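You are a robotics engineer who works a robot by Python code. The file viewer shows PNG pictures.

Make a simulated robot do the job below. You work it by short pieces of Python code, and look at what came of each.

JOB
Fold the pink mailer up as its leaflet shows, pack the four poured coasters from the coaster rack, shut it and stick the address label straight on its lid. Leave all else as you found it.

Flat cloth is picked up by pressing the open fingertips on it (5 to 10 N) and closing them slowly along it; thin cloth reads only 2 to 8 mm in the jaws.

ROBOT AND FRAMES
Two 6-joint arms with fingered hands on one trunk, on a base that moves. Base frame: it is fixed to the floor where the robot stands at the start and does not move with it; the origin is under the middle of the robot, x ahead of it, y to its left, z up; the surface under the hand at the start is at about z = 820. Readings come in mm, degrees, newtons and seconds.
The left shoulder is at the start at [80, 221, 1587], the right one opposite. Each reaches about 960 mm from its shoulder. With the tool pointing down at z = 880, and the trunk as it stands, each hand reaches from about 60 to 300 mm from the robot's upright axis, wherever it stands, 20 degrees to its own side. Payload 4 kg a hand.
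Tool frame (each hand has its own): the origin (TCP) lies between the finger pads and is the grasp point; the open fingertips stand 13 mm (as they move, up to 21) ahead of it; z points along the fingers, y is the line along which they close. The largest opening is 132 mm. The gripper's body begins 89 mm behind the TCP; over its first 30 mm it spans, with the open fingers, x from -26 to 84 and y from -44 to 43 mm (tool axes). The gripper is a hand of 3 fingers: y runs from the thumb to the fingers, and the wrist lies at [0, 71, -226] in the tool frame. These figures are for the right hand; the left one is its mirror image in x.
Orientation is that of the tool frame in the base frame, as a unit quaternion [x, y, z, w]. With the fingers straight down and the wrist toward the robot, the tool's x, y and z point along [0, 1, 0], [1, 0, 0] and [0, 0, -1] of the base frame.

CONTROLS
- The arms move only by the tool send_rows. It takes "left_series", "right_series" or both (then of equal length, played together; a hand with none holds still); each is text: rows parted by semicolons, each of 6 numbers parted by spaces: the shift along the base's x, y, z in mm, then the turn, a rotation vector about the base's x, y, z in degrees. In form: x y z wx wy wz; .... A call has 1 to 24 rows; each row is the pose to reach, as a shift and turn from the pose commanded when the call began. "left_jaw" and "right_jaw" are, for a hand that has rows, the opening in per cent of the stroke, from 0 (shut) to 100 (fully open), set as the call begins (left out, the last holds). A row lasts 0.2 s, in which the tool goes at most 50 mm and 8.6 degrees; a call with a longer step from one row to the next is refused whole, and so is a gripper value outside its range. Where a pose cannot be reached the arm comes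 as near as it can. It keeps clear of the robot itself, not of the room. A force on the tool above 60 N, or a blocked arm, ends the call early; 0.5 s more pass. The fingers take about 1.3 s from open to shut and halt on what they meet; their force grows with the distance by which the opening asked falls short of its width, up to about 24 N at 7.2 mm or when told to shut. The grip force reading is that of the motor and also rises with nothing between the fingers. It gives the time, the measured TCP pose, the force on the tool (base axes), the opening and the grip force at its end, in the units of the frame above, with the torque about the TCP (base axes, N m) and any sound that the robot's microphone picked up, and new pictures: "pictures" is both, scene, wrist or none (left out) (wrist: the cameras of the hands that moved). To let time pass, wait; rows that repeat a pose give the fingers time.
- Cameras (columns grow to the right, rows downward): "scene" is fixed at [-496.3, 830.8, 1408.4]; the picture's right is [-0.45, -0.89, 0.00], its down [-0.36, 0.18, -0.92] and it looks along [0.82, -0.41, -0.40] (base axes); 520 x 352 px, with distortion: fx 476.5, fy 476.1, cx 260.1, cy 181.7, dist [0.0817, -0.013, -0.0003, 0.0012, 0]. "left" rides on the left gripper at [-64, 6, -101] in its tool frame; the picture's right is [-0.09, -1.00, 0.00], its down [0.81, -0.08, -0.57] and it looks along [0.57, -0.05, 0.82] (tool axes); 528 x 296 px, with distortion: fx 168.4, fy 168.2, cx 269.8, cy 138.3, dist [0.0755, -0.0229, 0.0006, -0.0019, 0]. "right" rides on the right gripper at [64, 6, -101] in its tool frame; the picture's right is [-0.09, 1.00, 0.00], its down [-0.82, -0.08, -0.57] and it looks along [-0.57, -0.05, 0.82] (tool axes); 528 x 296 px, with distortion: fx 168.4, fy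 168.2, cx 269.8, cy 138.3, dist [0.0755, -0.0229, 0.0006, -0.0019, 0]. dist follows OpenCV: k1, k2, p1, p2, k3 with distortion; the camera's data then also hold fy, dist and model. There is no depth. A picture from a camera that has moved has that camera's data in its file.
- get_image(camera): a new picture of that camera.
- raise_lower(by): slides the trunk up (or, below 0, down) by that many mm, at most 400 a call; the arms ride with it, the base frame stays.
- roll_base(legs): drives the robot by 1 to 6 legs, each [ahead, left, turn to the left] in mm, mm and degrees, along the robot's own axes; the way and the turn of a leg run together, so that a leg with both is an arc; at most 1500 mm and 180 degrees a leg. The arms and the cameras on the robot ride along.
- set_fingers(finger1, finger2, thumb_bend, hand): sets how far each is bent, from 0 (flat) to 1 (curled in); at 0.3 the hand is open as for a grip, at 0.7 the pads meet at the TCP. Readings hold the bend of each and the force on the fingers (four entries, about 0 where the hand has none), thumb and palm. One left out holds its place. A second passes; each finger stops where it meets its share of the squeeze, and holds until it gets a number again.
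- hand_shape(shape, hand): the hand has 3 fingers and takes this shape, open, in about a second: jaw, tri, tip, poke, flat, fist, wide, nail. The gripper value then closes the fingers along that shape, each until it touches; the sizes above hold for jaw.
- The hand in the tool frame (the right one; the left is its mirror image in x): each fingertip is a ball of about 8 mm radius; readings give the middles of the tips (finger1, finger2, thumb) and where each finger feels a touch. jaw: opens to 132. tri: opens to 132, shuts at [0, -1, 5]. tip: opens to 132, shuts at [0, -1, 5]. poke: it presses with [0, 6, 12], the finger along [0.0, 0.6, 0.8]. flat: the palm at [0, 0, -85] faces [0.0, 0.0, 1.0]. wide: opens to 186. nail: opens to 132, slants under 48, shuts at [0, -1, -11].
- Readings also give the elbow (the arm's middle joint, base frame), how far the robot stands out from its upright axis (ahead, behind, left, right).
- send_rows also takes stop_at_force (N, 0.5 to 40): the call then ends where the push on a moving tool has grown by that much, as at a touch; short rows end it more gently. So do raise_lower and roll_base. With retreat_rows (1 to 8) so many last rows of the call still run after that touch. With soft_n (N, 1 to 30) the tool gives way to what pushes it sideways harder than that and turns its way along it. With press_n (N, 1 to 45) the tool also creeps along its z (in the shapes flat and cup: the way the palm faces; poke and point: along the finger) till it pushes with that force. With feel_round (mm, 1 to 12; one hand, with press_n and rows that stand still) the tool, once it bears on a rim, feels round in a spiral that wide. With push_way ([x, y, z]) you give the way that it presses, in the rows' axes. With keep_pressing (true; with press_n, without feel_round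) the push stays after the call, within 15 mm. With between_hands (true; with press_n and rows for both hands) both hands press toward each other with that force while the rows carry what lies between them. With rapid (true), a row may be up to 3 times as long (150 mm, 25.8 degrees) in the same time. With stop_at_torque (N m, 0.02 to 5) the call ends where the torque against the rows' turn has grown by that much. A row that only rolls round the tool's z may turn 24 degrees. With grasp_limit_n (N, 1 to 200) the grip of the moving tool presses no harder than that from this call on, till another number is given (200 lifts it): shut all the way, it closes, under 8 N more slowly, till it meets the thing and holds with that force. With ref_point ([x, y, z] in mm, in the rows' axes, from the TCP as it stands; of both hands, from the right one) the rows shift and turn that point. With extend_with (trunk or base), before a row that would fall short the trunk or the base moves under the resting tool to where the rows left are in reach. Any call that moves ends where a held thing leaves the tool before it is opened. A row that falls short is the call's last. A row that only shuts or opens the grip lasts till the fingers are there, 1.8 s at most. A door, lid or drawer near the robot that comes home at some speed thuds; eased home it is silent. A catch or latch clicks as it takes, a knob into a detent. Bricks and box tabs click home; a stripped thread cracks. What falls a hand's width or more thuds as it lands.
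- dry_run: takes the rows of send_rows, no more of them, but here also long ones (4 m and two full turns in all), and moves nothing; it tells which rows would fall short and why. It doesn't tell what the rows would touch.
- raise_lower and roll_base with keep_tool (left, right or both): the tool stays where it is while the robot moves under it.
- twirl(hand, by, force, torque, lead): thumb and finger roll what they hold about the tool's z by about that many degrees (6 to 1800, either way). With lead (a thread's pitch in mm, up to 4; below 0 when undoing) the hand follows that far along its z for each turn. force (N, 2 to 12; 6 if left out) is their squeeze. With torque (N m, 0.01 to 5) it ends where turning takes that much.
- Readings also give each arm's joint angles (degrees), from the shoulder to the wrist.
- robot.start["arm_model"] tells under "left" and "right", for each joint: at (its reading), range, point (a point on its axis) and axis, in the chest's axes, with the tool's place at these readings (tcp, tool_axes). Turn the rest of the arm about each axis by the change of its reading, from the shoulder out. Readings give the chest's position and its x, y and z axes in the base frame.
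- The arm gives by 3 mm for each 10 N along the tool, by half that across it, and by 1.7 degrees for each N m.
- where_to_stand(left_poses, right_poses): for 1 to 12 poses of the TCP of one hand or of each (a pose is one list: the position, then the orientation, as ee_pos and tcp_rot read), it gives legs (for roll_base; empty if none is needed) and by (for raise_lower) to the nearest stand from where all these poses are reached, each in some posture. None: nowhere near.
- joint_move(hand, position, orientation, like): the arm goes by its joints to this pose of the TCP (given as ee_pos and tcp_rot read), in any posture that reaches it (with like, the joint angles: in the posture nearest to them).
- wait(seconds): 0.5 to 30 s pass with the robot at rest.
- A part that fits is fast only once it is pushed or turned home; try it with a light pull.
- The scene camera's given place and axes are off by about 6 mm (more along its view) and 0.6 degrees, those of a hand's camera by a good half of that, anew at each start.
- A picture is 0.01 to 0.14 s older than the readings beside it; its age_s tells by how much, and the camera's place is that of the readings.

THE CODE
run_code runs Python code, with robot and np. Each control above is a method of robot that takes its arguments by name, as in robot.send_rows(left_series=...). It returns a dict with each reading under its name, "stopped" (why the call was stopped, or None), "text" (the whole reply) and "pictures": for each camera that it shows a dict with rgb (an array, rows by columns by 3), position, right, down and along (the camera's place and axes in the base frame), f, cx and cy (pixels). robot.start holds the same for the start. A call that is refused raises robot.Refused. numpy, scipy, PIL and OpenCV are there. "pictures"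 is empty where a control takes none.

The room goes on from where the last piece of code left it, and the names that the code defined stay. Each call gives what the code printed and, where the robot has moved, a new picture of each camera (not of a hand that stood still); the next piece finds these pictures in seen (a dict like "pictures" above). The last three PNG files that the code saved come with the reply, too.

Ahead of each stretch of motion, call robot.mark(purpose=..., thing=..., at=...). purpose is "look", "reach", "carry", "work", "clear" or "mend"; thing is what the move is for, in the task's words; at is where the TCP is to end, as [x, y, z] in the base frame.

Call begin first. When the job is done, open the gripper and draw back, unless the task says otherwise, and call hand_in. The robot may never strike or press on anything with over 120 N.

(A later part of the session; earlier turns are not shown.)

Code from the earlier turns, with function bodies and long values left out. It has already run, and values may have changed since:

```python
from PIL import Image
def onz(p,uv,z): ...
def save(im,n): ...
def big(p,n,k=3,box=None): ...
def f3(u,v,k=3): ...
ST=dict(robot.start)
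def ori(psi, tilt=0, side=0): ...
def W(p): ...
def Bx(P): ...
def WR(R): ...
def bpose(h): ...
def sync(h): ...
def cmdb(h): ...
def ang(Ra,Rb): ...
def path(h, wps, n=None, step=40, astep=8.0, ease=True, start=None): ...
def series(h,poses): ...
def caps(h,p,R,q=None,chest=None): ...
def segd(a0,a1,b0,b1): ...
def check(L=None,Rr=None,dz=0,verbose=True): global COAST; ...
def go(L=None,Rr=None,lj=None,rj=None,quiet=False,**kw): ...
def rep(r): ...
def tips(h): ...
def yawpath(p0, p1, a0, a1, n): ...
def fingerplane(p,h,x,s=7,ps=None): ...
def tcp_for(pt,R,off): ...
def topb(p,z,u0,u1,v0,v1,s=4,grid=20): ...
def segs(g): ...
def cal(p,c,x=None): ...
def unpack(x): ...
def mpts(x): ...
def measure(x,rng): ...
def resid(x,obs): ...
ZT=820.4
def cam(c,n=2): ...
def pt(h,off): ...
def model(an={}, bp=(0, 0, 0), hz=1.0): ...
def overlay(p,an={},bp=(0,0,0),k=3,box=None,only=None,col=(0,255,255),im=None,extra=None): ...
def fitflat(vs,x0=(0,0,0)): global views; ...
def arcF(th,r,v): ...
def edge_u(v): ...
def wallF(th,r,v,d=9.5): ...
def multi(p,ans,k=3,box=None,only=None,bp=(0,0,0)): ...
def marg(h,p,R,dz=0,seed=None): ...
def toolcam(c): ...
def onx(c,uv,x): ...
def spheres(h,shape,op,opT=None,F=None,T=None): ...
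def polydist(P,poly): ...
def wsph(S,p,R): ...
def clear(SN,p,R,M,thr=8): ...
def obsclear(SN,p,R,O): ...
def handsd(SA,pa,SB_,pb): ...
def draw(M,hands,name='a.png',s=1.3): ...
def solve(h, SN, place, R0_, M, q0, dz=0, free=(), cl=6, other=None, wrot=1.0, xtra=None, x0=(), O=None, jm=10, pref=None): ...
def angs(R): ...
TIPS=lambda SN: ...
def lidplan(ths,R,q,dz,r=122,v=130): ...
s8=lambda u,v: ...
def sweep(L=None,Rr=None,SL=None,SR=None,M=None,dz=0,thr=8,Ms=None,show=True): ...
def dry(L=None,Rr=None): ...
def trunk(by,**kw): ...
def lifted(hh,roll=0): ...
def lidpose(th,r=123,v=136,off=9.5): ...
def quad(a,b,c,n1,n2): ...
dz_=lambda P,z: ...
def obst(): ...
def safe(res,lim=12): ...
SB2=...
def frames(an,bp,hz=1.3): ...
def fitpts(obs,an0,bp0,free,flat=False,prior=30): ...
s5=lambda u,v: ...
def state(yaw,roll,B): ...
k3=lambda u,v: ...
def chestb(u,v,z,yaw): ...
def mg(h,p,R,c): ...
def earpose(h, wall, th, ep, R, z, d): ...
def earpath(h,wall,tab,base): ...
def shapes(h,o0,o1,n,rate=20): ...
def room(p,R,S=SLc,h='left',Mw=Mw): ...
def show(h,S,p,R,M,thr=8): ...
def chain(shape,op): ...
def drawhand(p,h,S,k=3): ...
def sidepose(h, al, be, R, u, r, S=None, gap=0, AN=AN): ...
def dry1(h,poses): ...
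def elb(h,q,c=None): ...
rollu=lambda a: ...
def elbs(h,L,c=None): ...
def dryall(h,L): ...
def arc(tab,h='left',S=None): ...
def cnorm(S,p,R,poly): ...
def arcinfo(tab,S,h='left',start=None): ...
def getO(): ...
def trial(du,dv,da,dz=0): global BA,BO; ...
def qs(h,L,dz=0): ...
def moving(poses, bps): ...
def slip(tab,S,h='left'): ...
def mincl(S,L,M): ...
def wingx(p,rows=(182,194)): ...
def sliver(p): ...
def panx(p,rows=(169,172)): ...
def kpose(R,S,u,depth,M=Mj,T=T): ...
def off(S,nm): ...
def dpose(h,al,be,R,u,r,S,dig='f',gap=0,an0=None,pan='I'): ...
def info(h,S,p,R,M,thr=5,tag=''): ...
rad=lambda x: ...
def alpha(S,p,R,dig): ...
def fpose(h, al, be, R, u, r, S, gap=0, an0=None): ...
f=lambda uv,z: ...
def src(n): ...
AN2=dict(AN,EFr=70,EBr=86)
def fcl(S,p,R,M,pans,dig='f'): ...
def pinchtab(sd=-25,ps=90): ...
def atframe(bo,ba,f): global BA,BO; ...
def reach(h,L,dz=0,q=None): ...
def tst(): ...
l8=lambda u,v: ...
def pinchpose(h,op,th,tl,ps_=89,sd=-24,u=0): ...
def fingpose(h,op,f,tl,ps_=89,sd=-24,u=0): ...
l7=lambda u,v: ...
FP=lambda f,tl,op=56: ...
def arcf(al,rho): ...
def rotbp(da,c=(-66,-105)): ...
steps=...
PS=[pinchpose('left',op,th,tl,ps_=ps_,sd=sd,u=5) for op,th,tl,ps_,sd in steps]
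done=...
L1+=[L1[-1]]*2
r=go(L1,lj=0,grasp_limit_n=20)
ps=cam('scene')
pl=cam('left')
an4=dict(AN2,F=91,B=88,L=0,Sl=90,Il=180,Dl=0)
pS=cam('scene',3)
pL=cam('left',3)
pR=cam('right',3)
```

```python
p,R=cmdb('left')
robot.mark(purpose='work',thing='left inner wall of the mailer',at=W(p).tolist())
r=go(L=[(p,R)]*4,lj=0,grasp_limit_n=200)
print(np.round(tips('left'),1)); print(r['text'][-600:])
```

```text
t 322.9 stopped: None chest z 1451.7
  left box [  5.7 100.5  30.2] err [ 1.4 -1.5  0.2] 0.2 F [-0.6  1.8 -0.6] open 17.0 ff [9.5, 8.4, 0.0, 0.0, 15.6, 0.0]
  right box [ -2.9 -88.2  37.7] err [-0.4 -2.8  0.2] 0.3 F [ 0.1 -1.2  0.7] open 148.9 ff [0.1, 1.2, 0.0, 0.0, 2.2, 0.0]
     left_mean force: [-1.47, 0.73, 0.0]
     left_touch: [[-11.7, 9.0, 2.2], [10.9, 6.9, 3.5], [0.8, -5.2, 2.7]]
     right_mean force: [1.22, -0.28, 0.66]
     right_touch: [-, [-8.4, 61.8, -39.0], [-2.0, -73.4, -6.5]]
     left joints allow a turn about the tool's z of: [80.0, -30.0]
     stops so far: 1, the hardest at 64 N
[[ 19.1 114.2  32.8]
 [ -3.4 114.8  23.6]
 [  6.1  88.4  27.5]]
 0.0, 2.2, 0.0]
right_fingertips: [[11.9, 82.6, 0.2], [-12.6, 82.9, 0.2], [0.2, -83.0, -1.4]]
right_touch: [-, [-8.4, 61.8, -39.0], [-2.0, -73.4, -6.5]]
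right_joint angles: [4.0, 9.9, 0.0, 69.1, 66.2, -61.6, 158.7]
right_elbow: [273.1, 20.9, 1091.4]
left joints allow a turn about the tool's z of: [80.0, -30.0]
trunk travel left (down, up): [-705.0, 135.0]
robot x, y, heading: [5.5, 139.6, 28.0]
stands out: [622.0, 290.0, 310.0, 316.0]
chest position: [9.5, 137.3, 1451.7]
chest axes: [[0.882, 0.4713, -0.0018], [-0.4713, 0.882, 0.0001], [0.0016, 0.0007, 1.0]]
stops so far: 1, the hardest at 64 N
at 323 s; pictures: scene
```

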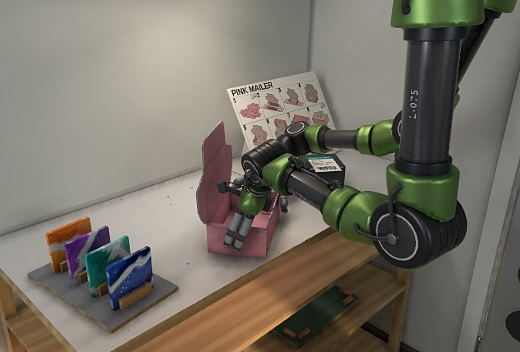

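```python
pL=cam('left',5)
big(pL,'a.png',8,(220,20,350,150)); big(pL,'b.png',8,(220,150,350,296))
for k in ST:
    if k.startswith('left'): print(k,ST[k])
print(Bx(np.array(pL['position'])))
```

```text
left_ee_pos [353.5, 462.0, 850.6]
left_tcp_rot [-0.416, 0.89, 0.13, 0.132]
left_force [-1.8, 0.6, -0.6]
left_moment [0.04, 0.08, -0.01]
left_opening 17.0
left_grip_force 23.8
left_shape jaw
left_bend [0.67, 0.68, 0.66]
left_finger forces [9.5, 8.4, 0.0, 0.0, 15.6, 0.0]
left_fingertips [[-12.7, 14.1, 3.7], [11.6, 13.2, 4.5], [-0.2, -12.4, 1.4]]
left_joint angles [-16.9, -12.4, 0.0, 107.3, 16.6, -60.8, 117.9]
left_elbow [-69.6, 361.6, 1075.9]
left joints allow a turn about the tool's z of [80.0, -30.0]
left_touch [[-11.7, 9.0, 2.2], [10.9, 6.9, 3.5], [0.8, -5.2, 2.7]]
left_mean force [-1.47, 0.73, 0.0]
left hand out of reach, approached as far as the arm can row 2 (row 2: the arm would meet the robot's body; short by 7.0 mm and 2.0 degrees)
[ 26.02210344  90.69036873 145.09708282]
at 323 s; pictures: a.png, b.png
```

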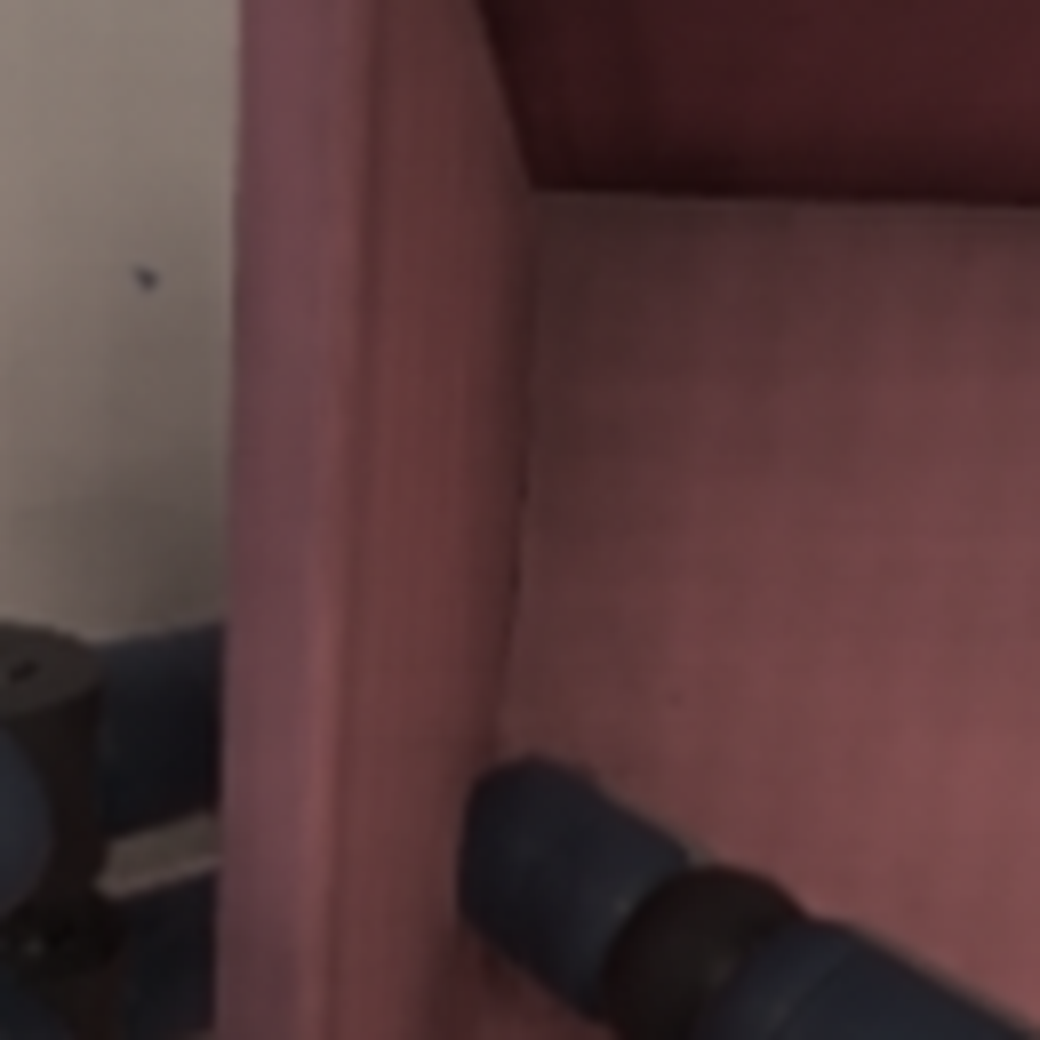

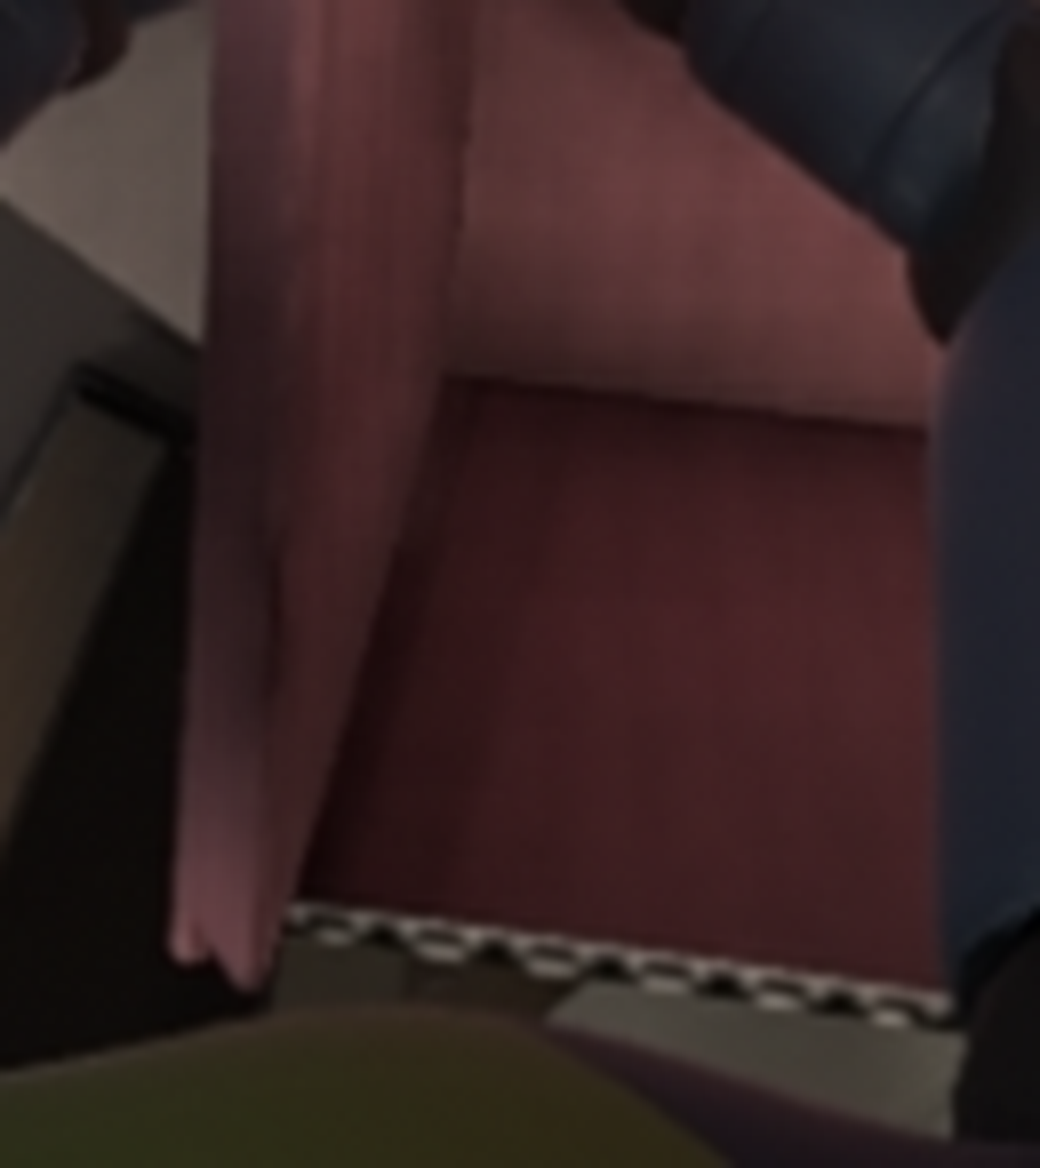

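```python
A=lambda u,v: f3(u,v,8)+[220,20]
B2=lambda u,v: f3(u,v,8)+[220,150]
def bz(p,uv,z): return np.round(Bx(onz(p,uv,ZT+z)),1)
for z in (2.7,5.5):
    print('foot',z,bz(pL,A(532,188),z),bz(pL,A(527,480),z),bz(pL,A(503,700),z),bz(pL,B2(472,100),z),bz(pL,B2(443,376),z))
print('outer top',bz(pL,A(243,20),69),bz(pL,A(230,500),69),bz(pL,A(217,1000),69),bz(pL,B2(203,350),69),bz(pL,B2(168,940),69))
print('inner top',bz(pL,A(380,20),72),bz(pL,A(362,500),72),bz(pL,A(335,1000),72),bz(pL,B2(300,400),72),bz(pL,B2(270,970),72))
print('right slot',bz(pL,k3(1548,615),2.7),bz(pL,k3(1580,535),2.7), 'corner',bz(pL,k3(1541,673),2.7))
print('back foot',bz(pL,k3(865,131),2.7),bz(pL,k3(1570,155),2.7),'front foot',bz(pL,k3(835,591),2.7),bz(pL,k3(1400,656),2.7))
print('F top',bz(pL,k3(775,795),69.5),bz(pL,k3(1010,828),69.5))
```

```text
foot 2.7 [[62.8 94.3  2.7]] [[37.5 92.2  2.7]] [[16.1 92.6  2.7]] [[-33.   91.7   2.7]] [[-68.2  92.2   2.7]]
foot 5.5 [[62.1 94.2  5.5]] [[37.3 92.2  5.5]] [[16.3 92.6  5.5]] [[-31.8  91.7   5.5]] [[-66.4  92.1   5.5]]
outer top [[ 52.1 107.4  69. ]] [[ 30.1 107.4  69. ]] [[  1.8 107.1  69. ]] [[-24.5 107.   69. ]] [[-71.2 107.4  69. ]]
inner top [[ 51.4 100.3  72. ]] [[30.4 99.8 72. ]] [[ 3.4 99.7 72. ]] [[-25.2 100.1  72. ]] [[-68.6  99.6  72. ]]
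right slot [[ -47.4 -100.7    2.7]] [[-24.  -99.5   2.7]] corner [[ -65.2 -106.1    2.7]]
back foot [[62.7 92.8  2.7]] [[ 64.1 -62.8   2.7]] front foot [[-67.9  89.3   2.7]] [[-64.8 -68.7   2.7]]
F top [[-67.2  97.5  69.5]] [[-66.2  55.2  69.5]]
at 323 s; pictures: none, as the robot has not moved
```

```python
p0,R0_=cmdb('left')
R1=ori(89,5,-16)
S17=spheres('left','jaw',13)
p1=tcp_for(np.array([3,88.5,14.5]),R1,np.array([-0.2,-12.4,1.4]))
print(p1, np.round(p1+np.array(ST['left_fingertips'])@R1.T,1))
L=path('left',[(p1,R1)],n=3)
print(dryall('left',L),elbs('left',L))
Mh=model(dict(AN2,Sl=90,Il=176))
print(clear(S17,p1+[0,2.2,0],R1,Mh,6))
```

```text
[  2.63556659 100.74855342  16.86645884] [[ 16.1 114.6  18. ]
 [ -7.  114.7  10.5]
 [  3.   88.5  14.5]]
every row is in reach [(38, 230), (40, 228), (43, 227)]
{('thtip', 'base'): 1.4, ('f2tip', 'base'): 4.2, ('th3', 'base'): 5.8, ('cam', 'L'): 3.5, ('f23', 'EFl'): 5.1, ('f2tip', 'EFl'): 1.7, ('f1tip', 'EBl'): 1.0, ('f13', 'EBl'): 4.3, ('cam', 'Wl'): 3.5, ('f1tip', 'Sl'): -0.3, ('f23', 'Sl'): 4.1, ('f2tip', 'Sl'): 0.7, ('f13', 'Sl'): 3.1, ('thtip', 'Il'): -0.8, ('th3', 'Il'): 2.3, ('thtip', 'table'): 3.8, ('f2tip', 'table'): 2.0}
at 323 s; pictures: scene
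```

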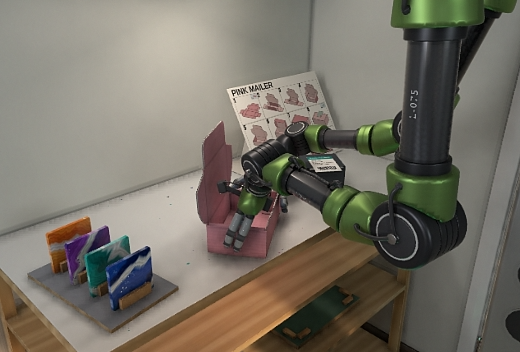

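```python
R1=ori(89,6,-20)
p1=tcp_for(np.array([3,88.5,15]),R1,np.array([-0.2,-12.4,1.4]))
print(p1, np.round(p1+np.array(ST['left_fingertips'])@R1.T,1), clear(S17,p1+[0,2.2,0],R1,Mh,12))
L=[(p0+[0,-1,0],R0_)]+path('left',[(p1+[0,-1,0],R1)],n=3,start=(p0+[0,-1,0],R0_))
robot.mark(purpose='work',thing='left inner wall of the mailer',at=W(p1).tolist())
r=go(L=L,lj=14)
print(np.round(tips('left'),1))
if not r['stopped']:
    r=go(L=[(p1,R1)]*5,lj=0)
    print(np.round(tips('left'),1))
pL=cam('left',3); big(pL,'a.png',3)
```

```text
[  2.54628398 100.7114855   17.53648648] [[ 16.  114.4  19.9]
 [ -6.6 114.9  10.8]
 [  3.   88.5  15. ]] {('f23', 'base'): 11.3, ('thtip', 'base'): 1.9, ('f2tip', 'base'): 4.4, ('f1tip', 'base'): 10.2, ('th3', 'base'): 6.2, ('f2tip', 'EFl'): 1.8, ('f23', 'EFl'): 5.2, ('f22', 'EFl'): 11.4, ('thtip', 'EFl'): 10.8, ('f23', 'EBl'): 10.2, ('f12', 'EBl'): 10.0, ('thtip', 'EBl'): 9.0, ('f13', 'EBl'): 4.1, ('f2tip', 'EBl'): 6.6, ('f1tip', 'EBl'): 0.9, ('f23', 'Sl'): 4.1, ('f22', 'Sl'): 10.2, ('f12', 'Sl'): 8.9, ('thtip', 'Sl'): 9.9, ('f13', 'Sl'): 2.9, ('f2tip', 'Sl'): 0.9, ('f1tip', 'Sl'): -0.4, ('thtip', 'Il'): -0.8, ('f2tip', 'Il'): 11.6, ('th2', 'Il'): 8.3, ('f1tip', 'Il'): 9.8, ('th3', 'Il'): 2.4, ('f23', 'table'): 8.4, ('thtip', 'table'): 4.3, ('f2tip', 'table'): 2.3, ('f1tip', 'table'): 10.5, ('th3', 'table'): 8.6}
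t 324.4 stopped: None chest z 1451.6
  left box [ 2.4 99.3 17.9] err [-0.1 -0.4  0.4] 0.3 F [0.  3.1 2.6] open 19.4 ff [2.5, 2.9, 0.1, 0.1, 2.9, 0.0]
  right box [ -3.  -88.   37.6] err [-0.5 -2.6  0.1] 0.3 F [-1.  -1.   1.2] open 147.6 ff [0.0, 1.9, 0.0, 0.0, 1.9, 0.1]
     left_touch: [[-12.1, 11.6, 3.6], [11.5, 10.9, 3.9], [1.6, -7.7, 6.0]]
     right_touch: [-, [-9.1, 60.5, -39.4], [-1.7, -73.2, -6.1]]
     left joints allow a turn about the tool's z of: [90.0, -30.0]
     stops so far: 1, the hardest at 64 N
[[ 16.4 117.1  19.1]
 [ -6.5 117.   10.7]
 [  3.   84.8  13.9]]
t 325.9 stopped: None chest z 1452.9
  left box [  2.9 100.5  16.4] err [ 0.3 -0.2 -1.1] 0.1 F [-0.3  3.4  0. ] open 16.0 ff [9.1, 8.8, 0.1, 0.0, 15.9, 0.1]
  right box [ -2.8 -88.5  37.7] err [-0.3 -3.1  0.2] 0.3 F [ 0.1 -3.6  0.5] open 151.4 ff [0.1, 1.9, 0.0, 0.0, 2.8, 0.0]
     left_mean force: [-2.26, 1.69, 0.15]
     left_touch: [[-12.2, 8.0, 3.4], [10.7, 7.0, 2.6], [1.6, -4.6, 3.8]]
     right_mean force: [2.19, -1.5, 0.81]
     right_touch: [-, [-9.2, 60.4, -38.8], [-2.8, -73.7, -7.2]]
     left joints allow a turn about the tool's z of: [90.0, -30.0]
     stops so far: 1, the hardest at 64 N
[[ 16.1 114.2  19.6]
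 [ -6.9 113.7  10.7]
 [  2.8  90.9  14.7]]
at 326 s; pictures: scene, left, a.png
```

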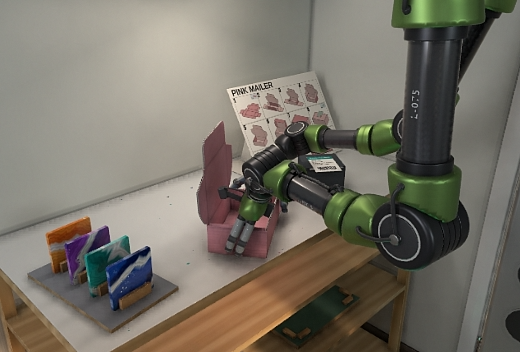

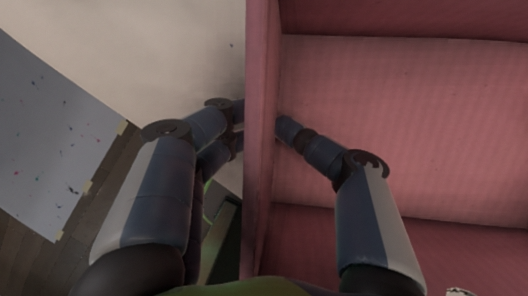

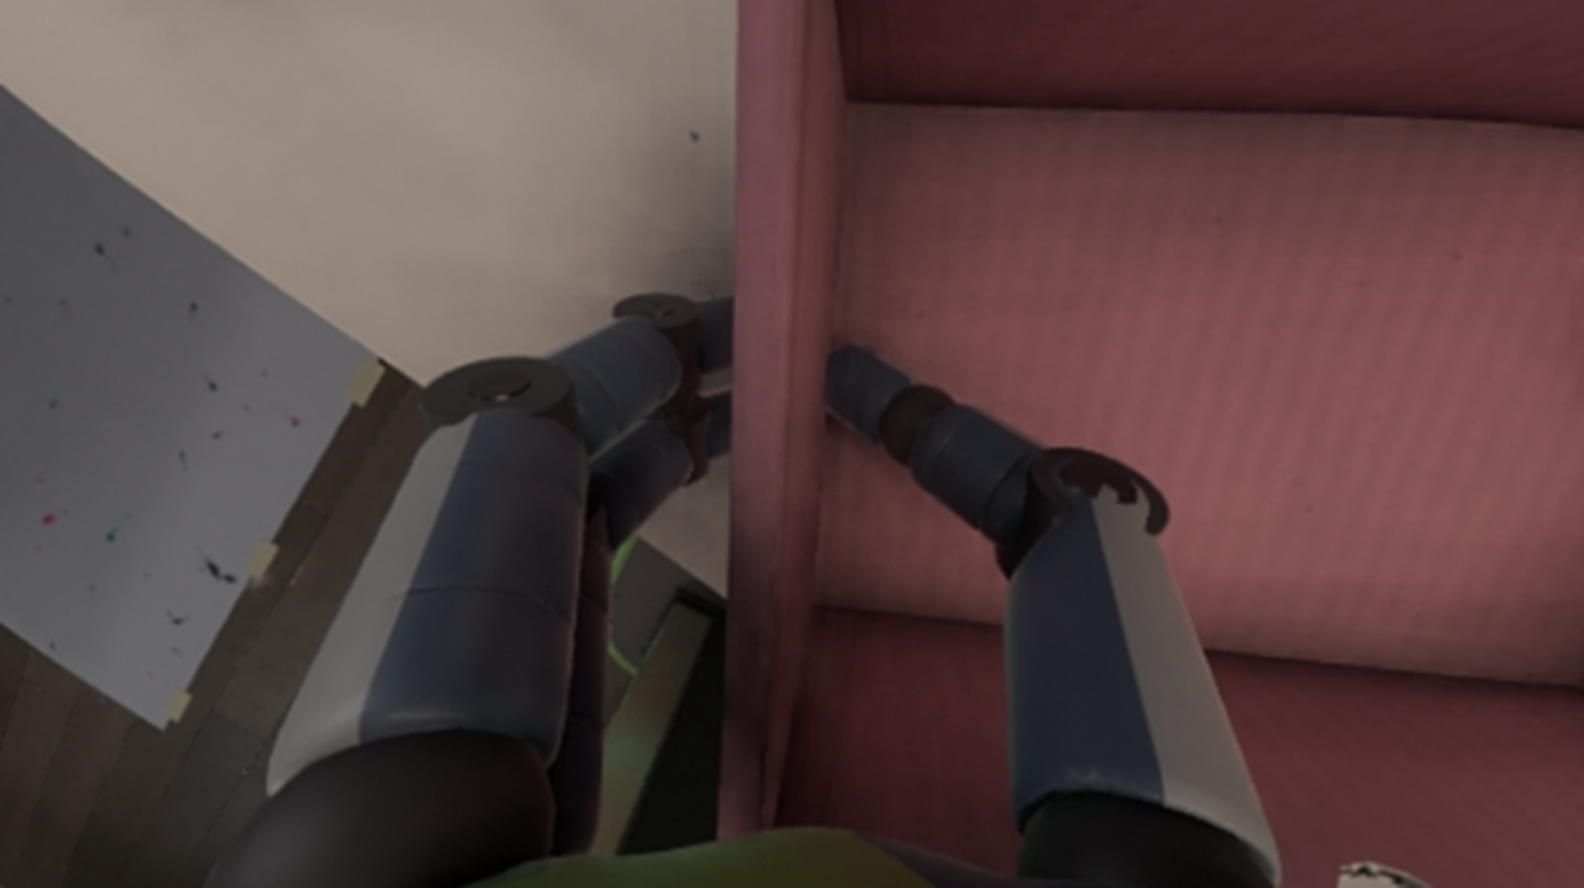

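```python
pL=cam('left',6); pS=cam('scene',4)
big(pL,'a.png',8,(220,10,350,140)); big(pL,'b.png',8,(220,150,350,296)); big(pS,'c.png',12,(195,200,285,270))
print(r['text'])
```

```text
clock: 325.9
left_ee_pos: [351.8, 459.8, 836.8]
left_tcp_rot: [-0.417, 0.89, 0.122, 0.135]
left_force: [-2.9, 1.8, 0.0]
left_mean force: [-2.26, 1.69, 0.15]
left_moment: [0.03, 0.02, 0.0]
left_opening: 16.0
left_grip_force: 23.7
left_shape: jaw
left_bend: [0.67, 0.68, 0.67]
left_finger forces: [9.1, 8.8, 0.1, 0.0, 15.9, 0.1]
left_fingertips: [[-12.8, 14.1, 2.9], [11.8, 12.3, 3.2], [0.2, -9.8, 0.7]]
left_touch: [[-12.2, 8.0, 3.4], [10.7, 7.0, 2.6], [1.6, -4.6, 3.8]]
left_joint angles: [-16.7, -12.9, 0.0, 105.5, 18.2, -58.0, 116.8]
left_elbow: [-70.1, 361.0, 1077.5]
right_ee_pos: [497.9, 339.7, 858.1]
right_tcp_rot: [0.807, -0.358, -0.434, -0.179]
right_force: [2.9, -2.1, 0.5]
right_mean force: [2.19, -1.5, 0.81]
right_moment: [-0.03, 0.05, -0.1]
right_opening: 151.4
right_grip_force: 0.0
right_shape: wide
right_bend: [0.23, 0.22, 0.31]
right_finger forces: [0.1, 1.9, 0.0, 0.0, 2.8, 0.0]
right_fingertips: [[11.9, 82.6, 0.2], [-12.6, 82.9, 0.2], [-0.1, -83.0, -1.6]]
right_touch: [-, [-9.2, 60.4, -38.8], [-2.8, -73.7, -7.2]]
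right_joint angles: [4.1, 10.0, 0.0, 69.0, 66.1, -61.8, 158.7]
right_elbow: [274.3, 22.7, 1090.9]
left joints allow a turn about the tool's z of: [90.0, -30.0]
trunk travel left (down, up): [-705.0, 135.0]
robot x, y, heading: [5.5, 139.6, 28.0]
stands out: [622.0, 290.0, 310.0, 316.0]
chest position: [8.8, 139.3, 1452.9]
chest axes: [[0.882, 0.4713, -0.0018], [-0.4713, 0.882, 0.0001], [0.0016, 0.0007, 1.0]]
stops so far: 1, the hardest at 64 N
at 326 s; pictures: a.png, b.png, c.png
```

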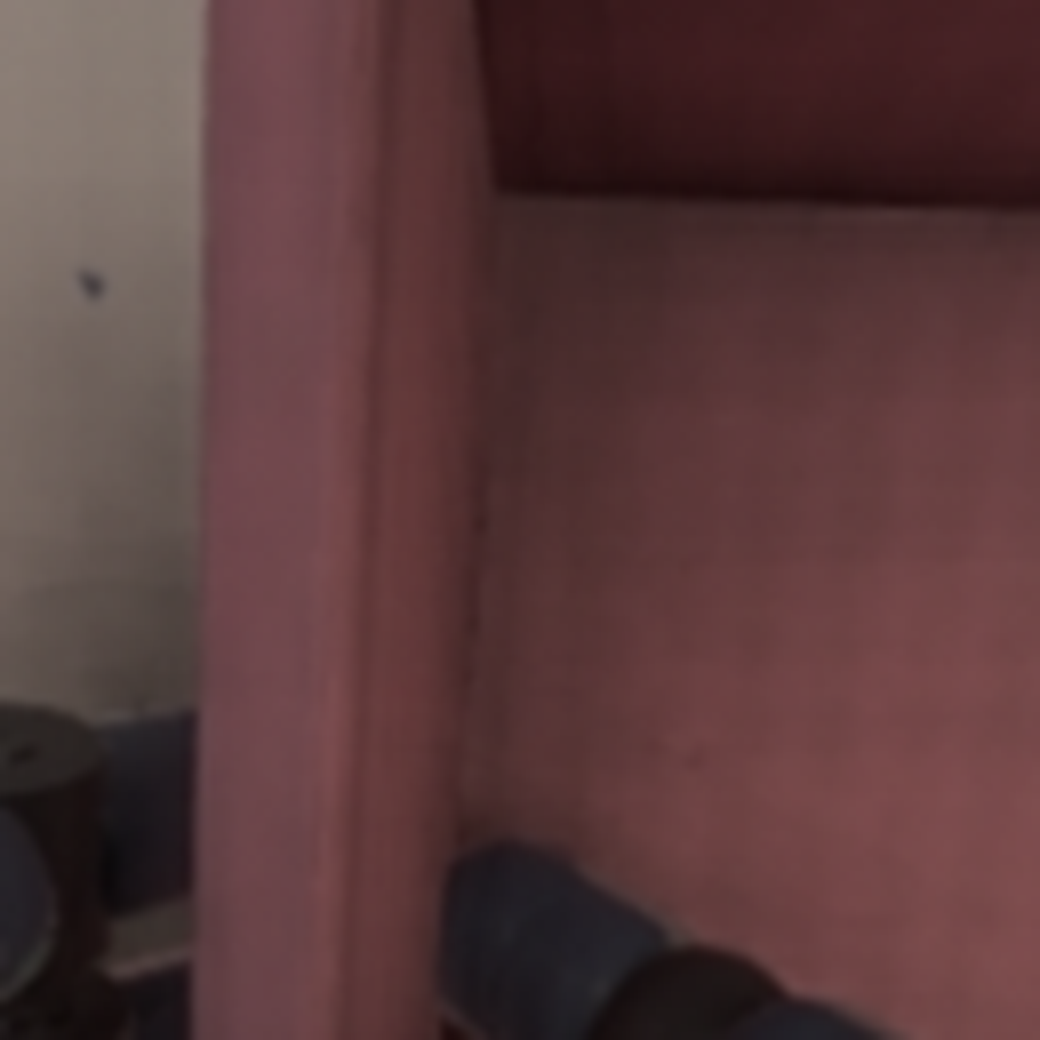

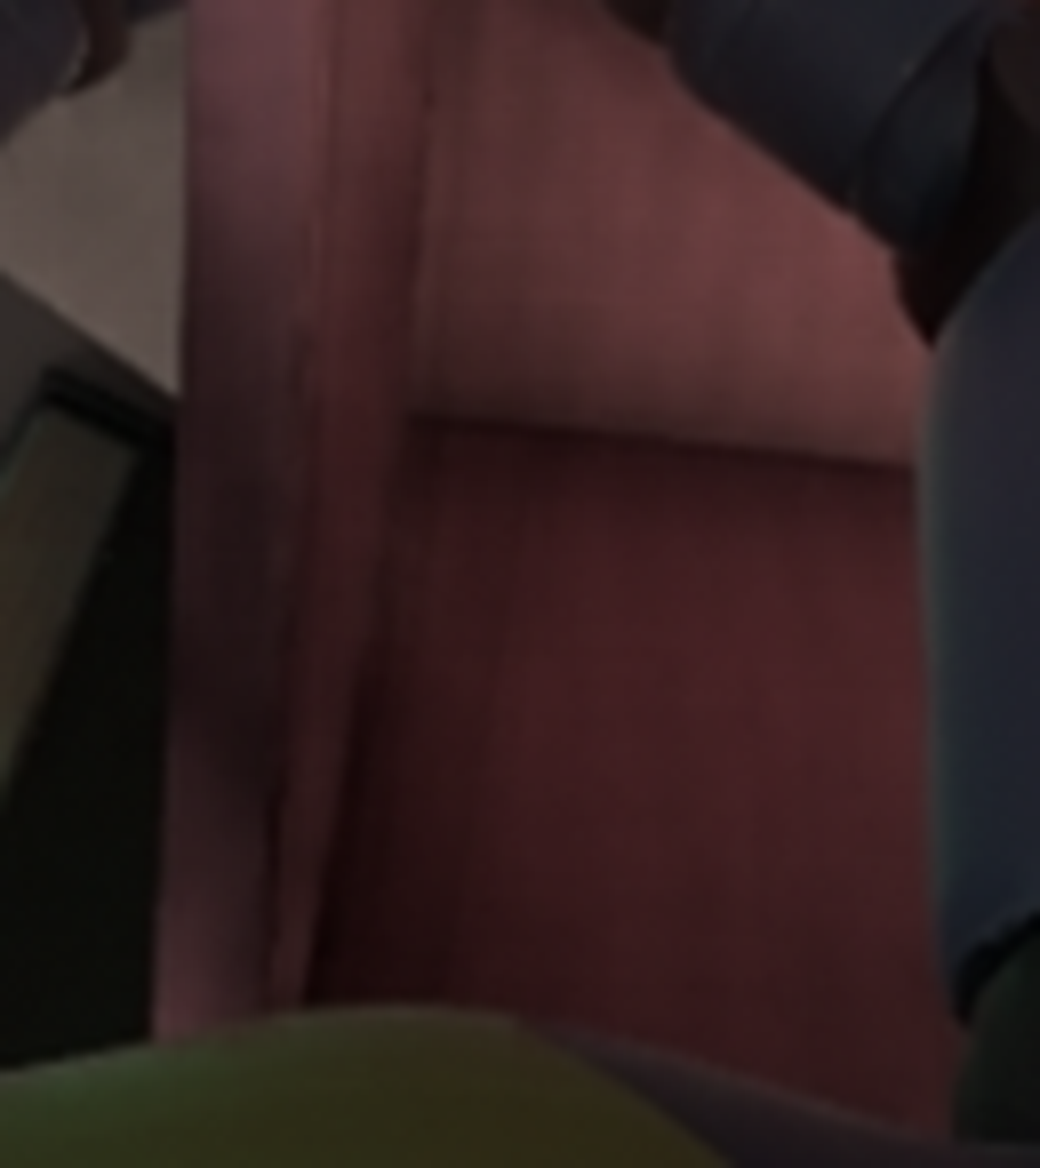

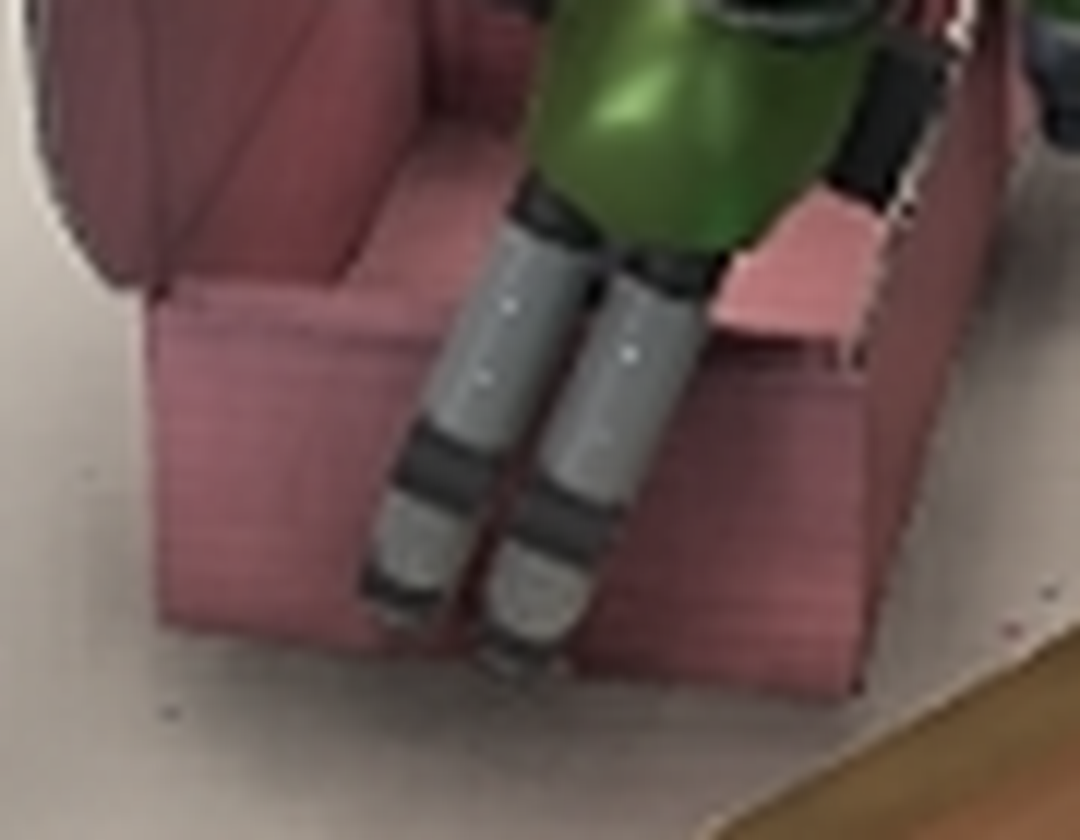

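```python
A=lambda u,v: f3(u,v,8)+[220,10]
print(Bx(np.array(pL['position'])))
for z in (2.7,):
    print('foot',z,bz(pL,A(497,190),z),bz(pL,A(482,520),z),bz(pL,A(462,780),z),bz(pL,B2(430,100),z),bz(pL,B2(410,412),z))
print('outer top',bz(pL,A(207,20),69),bz(pL,A(200,500),69),bz(pL,A(193,1000),69),bz(pL,B2(182,350),69),bz(pL,B2(153,1000),69))
print('inner top',bz(pL,A(398,20),70),bz(pL,A(372,500),70),bz(pL,A(345,1000),70),bz(pL,B2(315,400),70),bz(pL,B2(275,970),70))
```

```text
[ 23.7362882   92.33028957 132.33846106]
foot 2.7 [[62.3 96.4  2.7]] [[36.9 95.4  2.7]] [[14.  95.3  2.7]] [[-30.9  94.9   2.7]] [[-67.4  94.3   2.7]]
outer top [[ 47.8 106.4  69. ]] [[ 30.2 106.3  69. ]] [[  7.4 106.   69. ]] [[-18.5 105.7  69. ]] [[-61.8 105.7  69. ]]
inner top [[47.8 98.7 70. ]] [[30.6 98.6 70. ]] [[ 8.3 98.5 70. ]] [[-20.   98.3  70. ]] [[-57.2  98.4  70. ]]
at 326 s; pictures: none, as the robot has not moved
```

```python
c0=np.array([3,101.5,14.5]); o_=R1.T@(c0-p1)
def rock(t,dz=0,dv=0):
    R=ori(89,t,-20); return (c0-R@o_+[0,dv,dz],R)
L=[rock(1,0.5),rock(-4,1.5),rock(-4,1.5)]
print(dryall('left',L),[np.round(x[0],1) for x in L])
robot.mark(purpose='work',thing='left inner wall of the mailer',at=W(p1).tolist())
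r=go(L=L)
t_=tips('left'); print(np.round(t_,1),(t_[0,1]+t_[1,1])/2-t_[2,1], r['left_moment'])
pL=cam('left',3); big(pL,'a.png',3)
```

```text
every row is in reach [array([  2.6, 101. ,  18.1]), array([  2.6, 101.3,  19.1]), array([  2.6, 101.3,  19.1])]
t 327.1 stopped: None chest z 1452.9
  left box [  2.2 100.6  18.6] err [-0.3 -0.7 -0.5] 0.2 F [-0.3  4.6 -1.2] open 15.8 ff [9.6, 10.4, 0.0, 0.0, 15.6, 0.0]
  right box [ -0.9 -88.3  39. ] err [ 1.7 -2.9  1.5] 0.3 F [ 0.3 -4.1  0.8] open 149.2 ff [0.1, 1.7, 0.0, 0.1, 3.2, 0.0]
     left_touch: [[-11.1, 7.1, 3.5], [12.8, 7.4, 3.1], [-0.4, -3.6, 0.9]]
     right_touch: [-, [-9.5, 60.5, -39.5], [-1.9, -73.6, -7.2]]
     left joints allow a turn about the tool's z of: [110.0, -40.0]
     stops so far: 1, the hardest at 64 N
[[ 14.8 112.4  18.2]
 [ -7.5 112.5  10.8]
 [  2.5  89.7  18. ]] 22.79935130723078 [0.08, 0.15, 0.01]
at 327 s; pictures: scene, left, a.png
```

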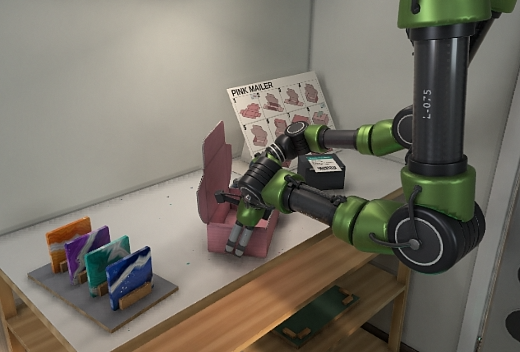

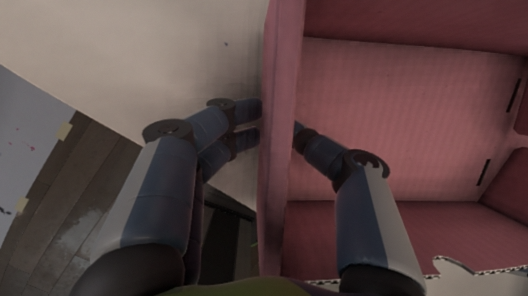

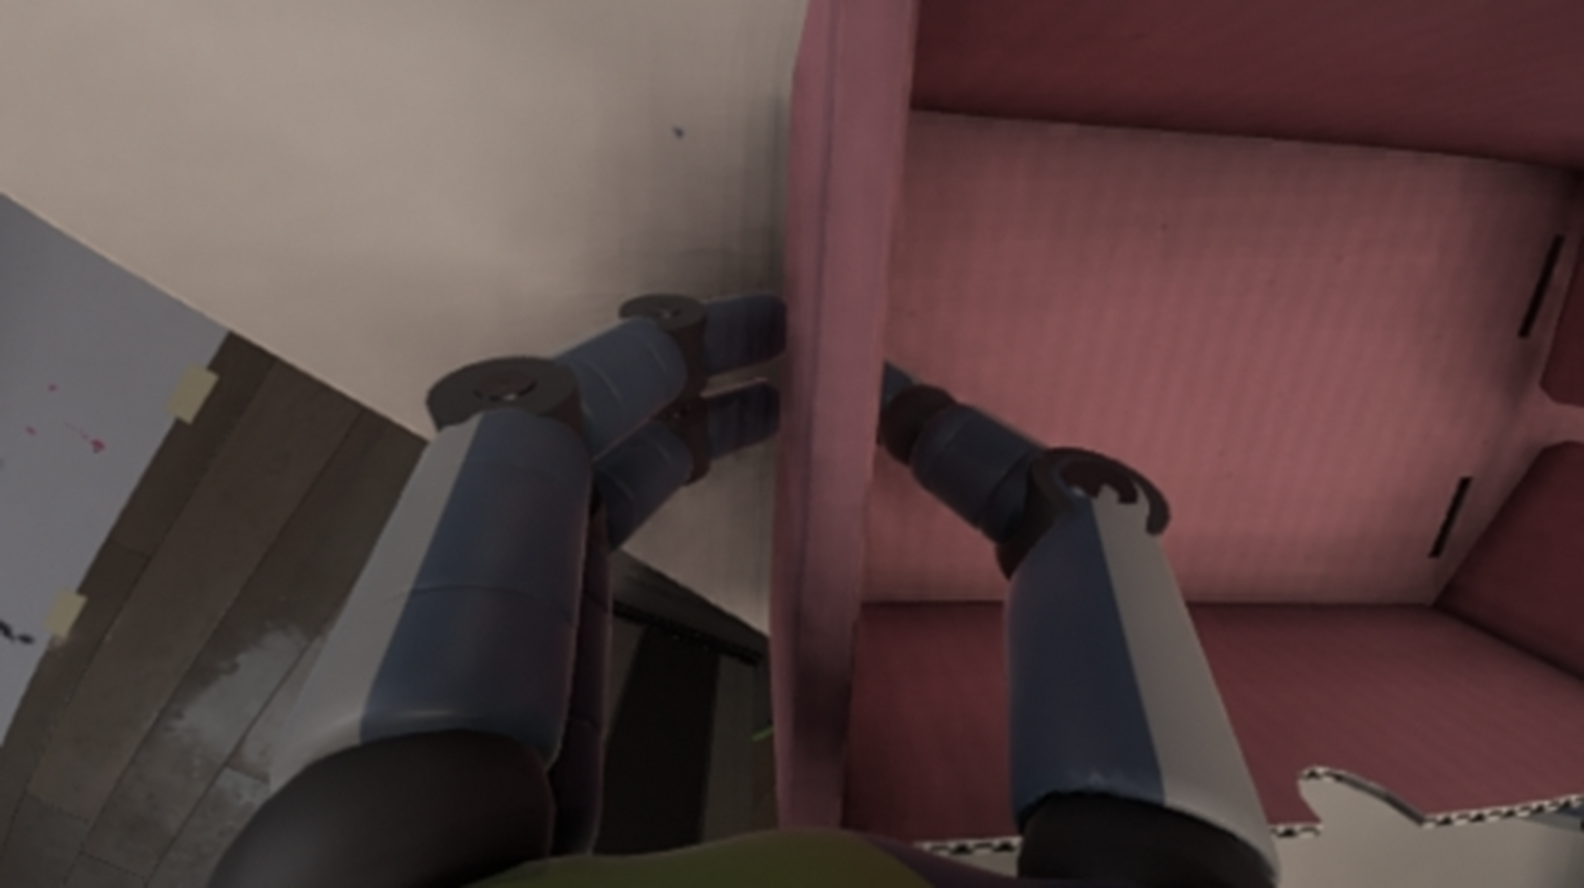

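```python
L=[rock(2,0.5,-0.7),rock(8,0,-0.7),rock(14,-1,-0.7),rock(16,-2,-0.7),rock(16,-2,-0.7)]
print(dryall('left',L),elbs('left',L),[np.round(x[0]+x[1]@np.array(ST['left_fingertips'][2]),1) for x in L])
print(clear(S17,L[-1][0]+[0,2.5,0],L[-1][1],Mh,4))
r=go(L=L)
t_=tips('left'); print(np.round(t_,1),(t_[0,1]+t_[1,1])/2-t_[2,1], r['left_moment'])
pL=cam('left',3); big(pL,'a.png',3)
```

```text
every row is in reach [(25, 232), (39, 231), (55, 227), (60, 225), (60, 225)] [array([ 2.8, 89.5, 16.4]), array([ 2.8, 89.4, 14.7]), array([ 2.8, 89.4, 12.5]), array([ 2.8, 89.5, 11.1]), array([ 2.8, 89.5, 11.1])]
{('thtip', 'base'): -2.7, ('th3', 'base'): 1.0, ('f2tip', 'EFl'): 1.9, ('f1tip', 'EBl'): -0.4, ('f13', 'EBl'): 1.6, ('f23', 'Sl'): 3.0, ('f12', 'Sl'): 4.0, ('f13', 'Sl'): 0.4, ('f2tip', 'Sl'): 1.0, ('f1tip', 'Sl'): -1.7, ('thtip', 'Il'): -1.3, ('th3', 'Il'): 2.6, ('thtip', 'table'): -0.3, ('f2tip', 'table'): 2.9, ('th3', 'table'): 3.4}
t 328.6 stopped: None chest z 1453.0
  left box [ 2.2 97.6 16.5] err [-0.3 -1.9  1.1] 0.4 F [0.  2.4 1.3] open 16.4 ff [10.5, 8.4, 0.1, 0.0, 22.3, 0.0]
  right box [ -1.1 -87.8  38.8] err [ 1.5 -2.4  1.3] 0.5 F [ 0.5 -2.8 -0.4] open 147.9 ff [0.1, 1.4, 0.0, 0.1, 3.6, 0.0]
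     left_touch: [[-12.8, 10.0, 2.3], [11.0, 6.6, 2.9], [2.4, -4.7, 4.8]]
     right_touch: [-, [-8.7, 60.9, -38.8], [-1.9, -72.2, -7.3]]
     left joints allow a turn about the tool's z of: [80.0, -30.0]
     stops so far: 1, the hardest at 64 N
[[ 15.5 112.1  20.6]
 [ -7.1 111.9  11.6]
 [  2.2  89.6  14.5]] 22.42275763194577 [-0.08, -0.09, 0.08]
at 329 s; pictures: scene, left, a.png
```

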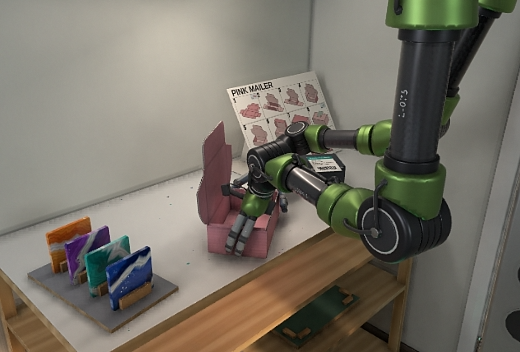

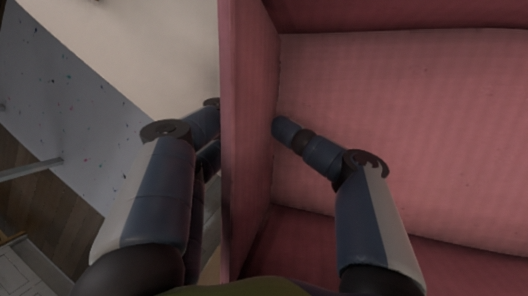

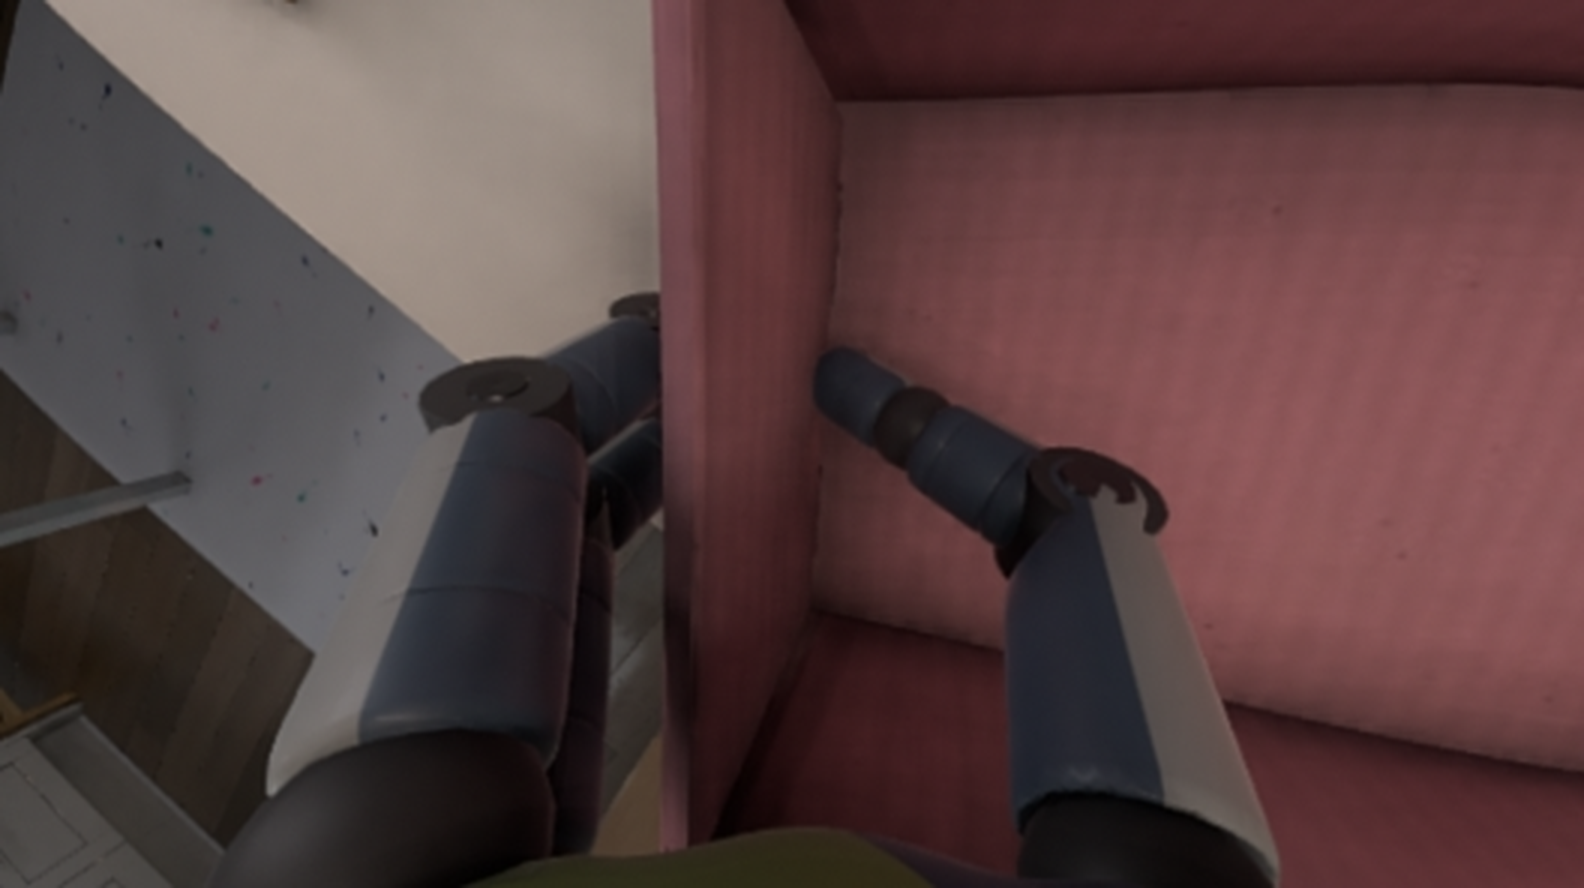

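```python
pL=cam('left',10)
def enh(p,box,k,n,lo=None,hi=None):
    a=np.array(Image.fromarray(p['rgb']).crop(box).resize(((box[2]-box[0])*k,(box[3]-box[1])*k),Image.BICUBIC)).astype(float)
    g=a.mean(2); lo=np.percentile(g,1) if lo is None else lo; hi=np.percentile(g,99) if hi is None else hi
    save(np.clip((g-lo)/(hi-lo)*255,0,255).astype(np.uint8),n)
enh(pL,(250,20,310,125),10,'a.png'); enh(pL,(235,130,305,290),8,'b.png')
print(Bx(np.array(pL['position'])))
```

```text
[ 25.20035014  71.55437338 128.7712138 ]
at 329 s; pictures: a.png, b.png
```

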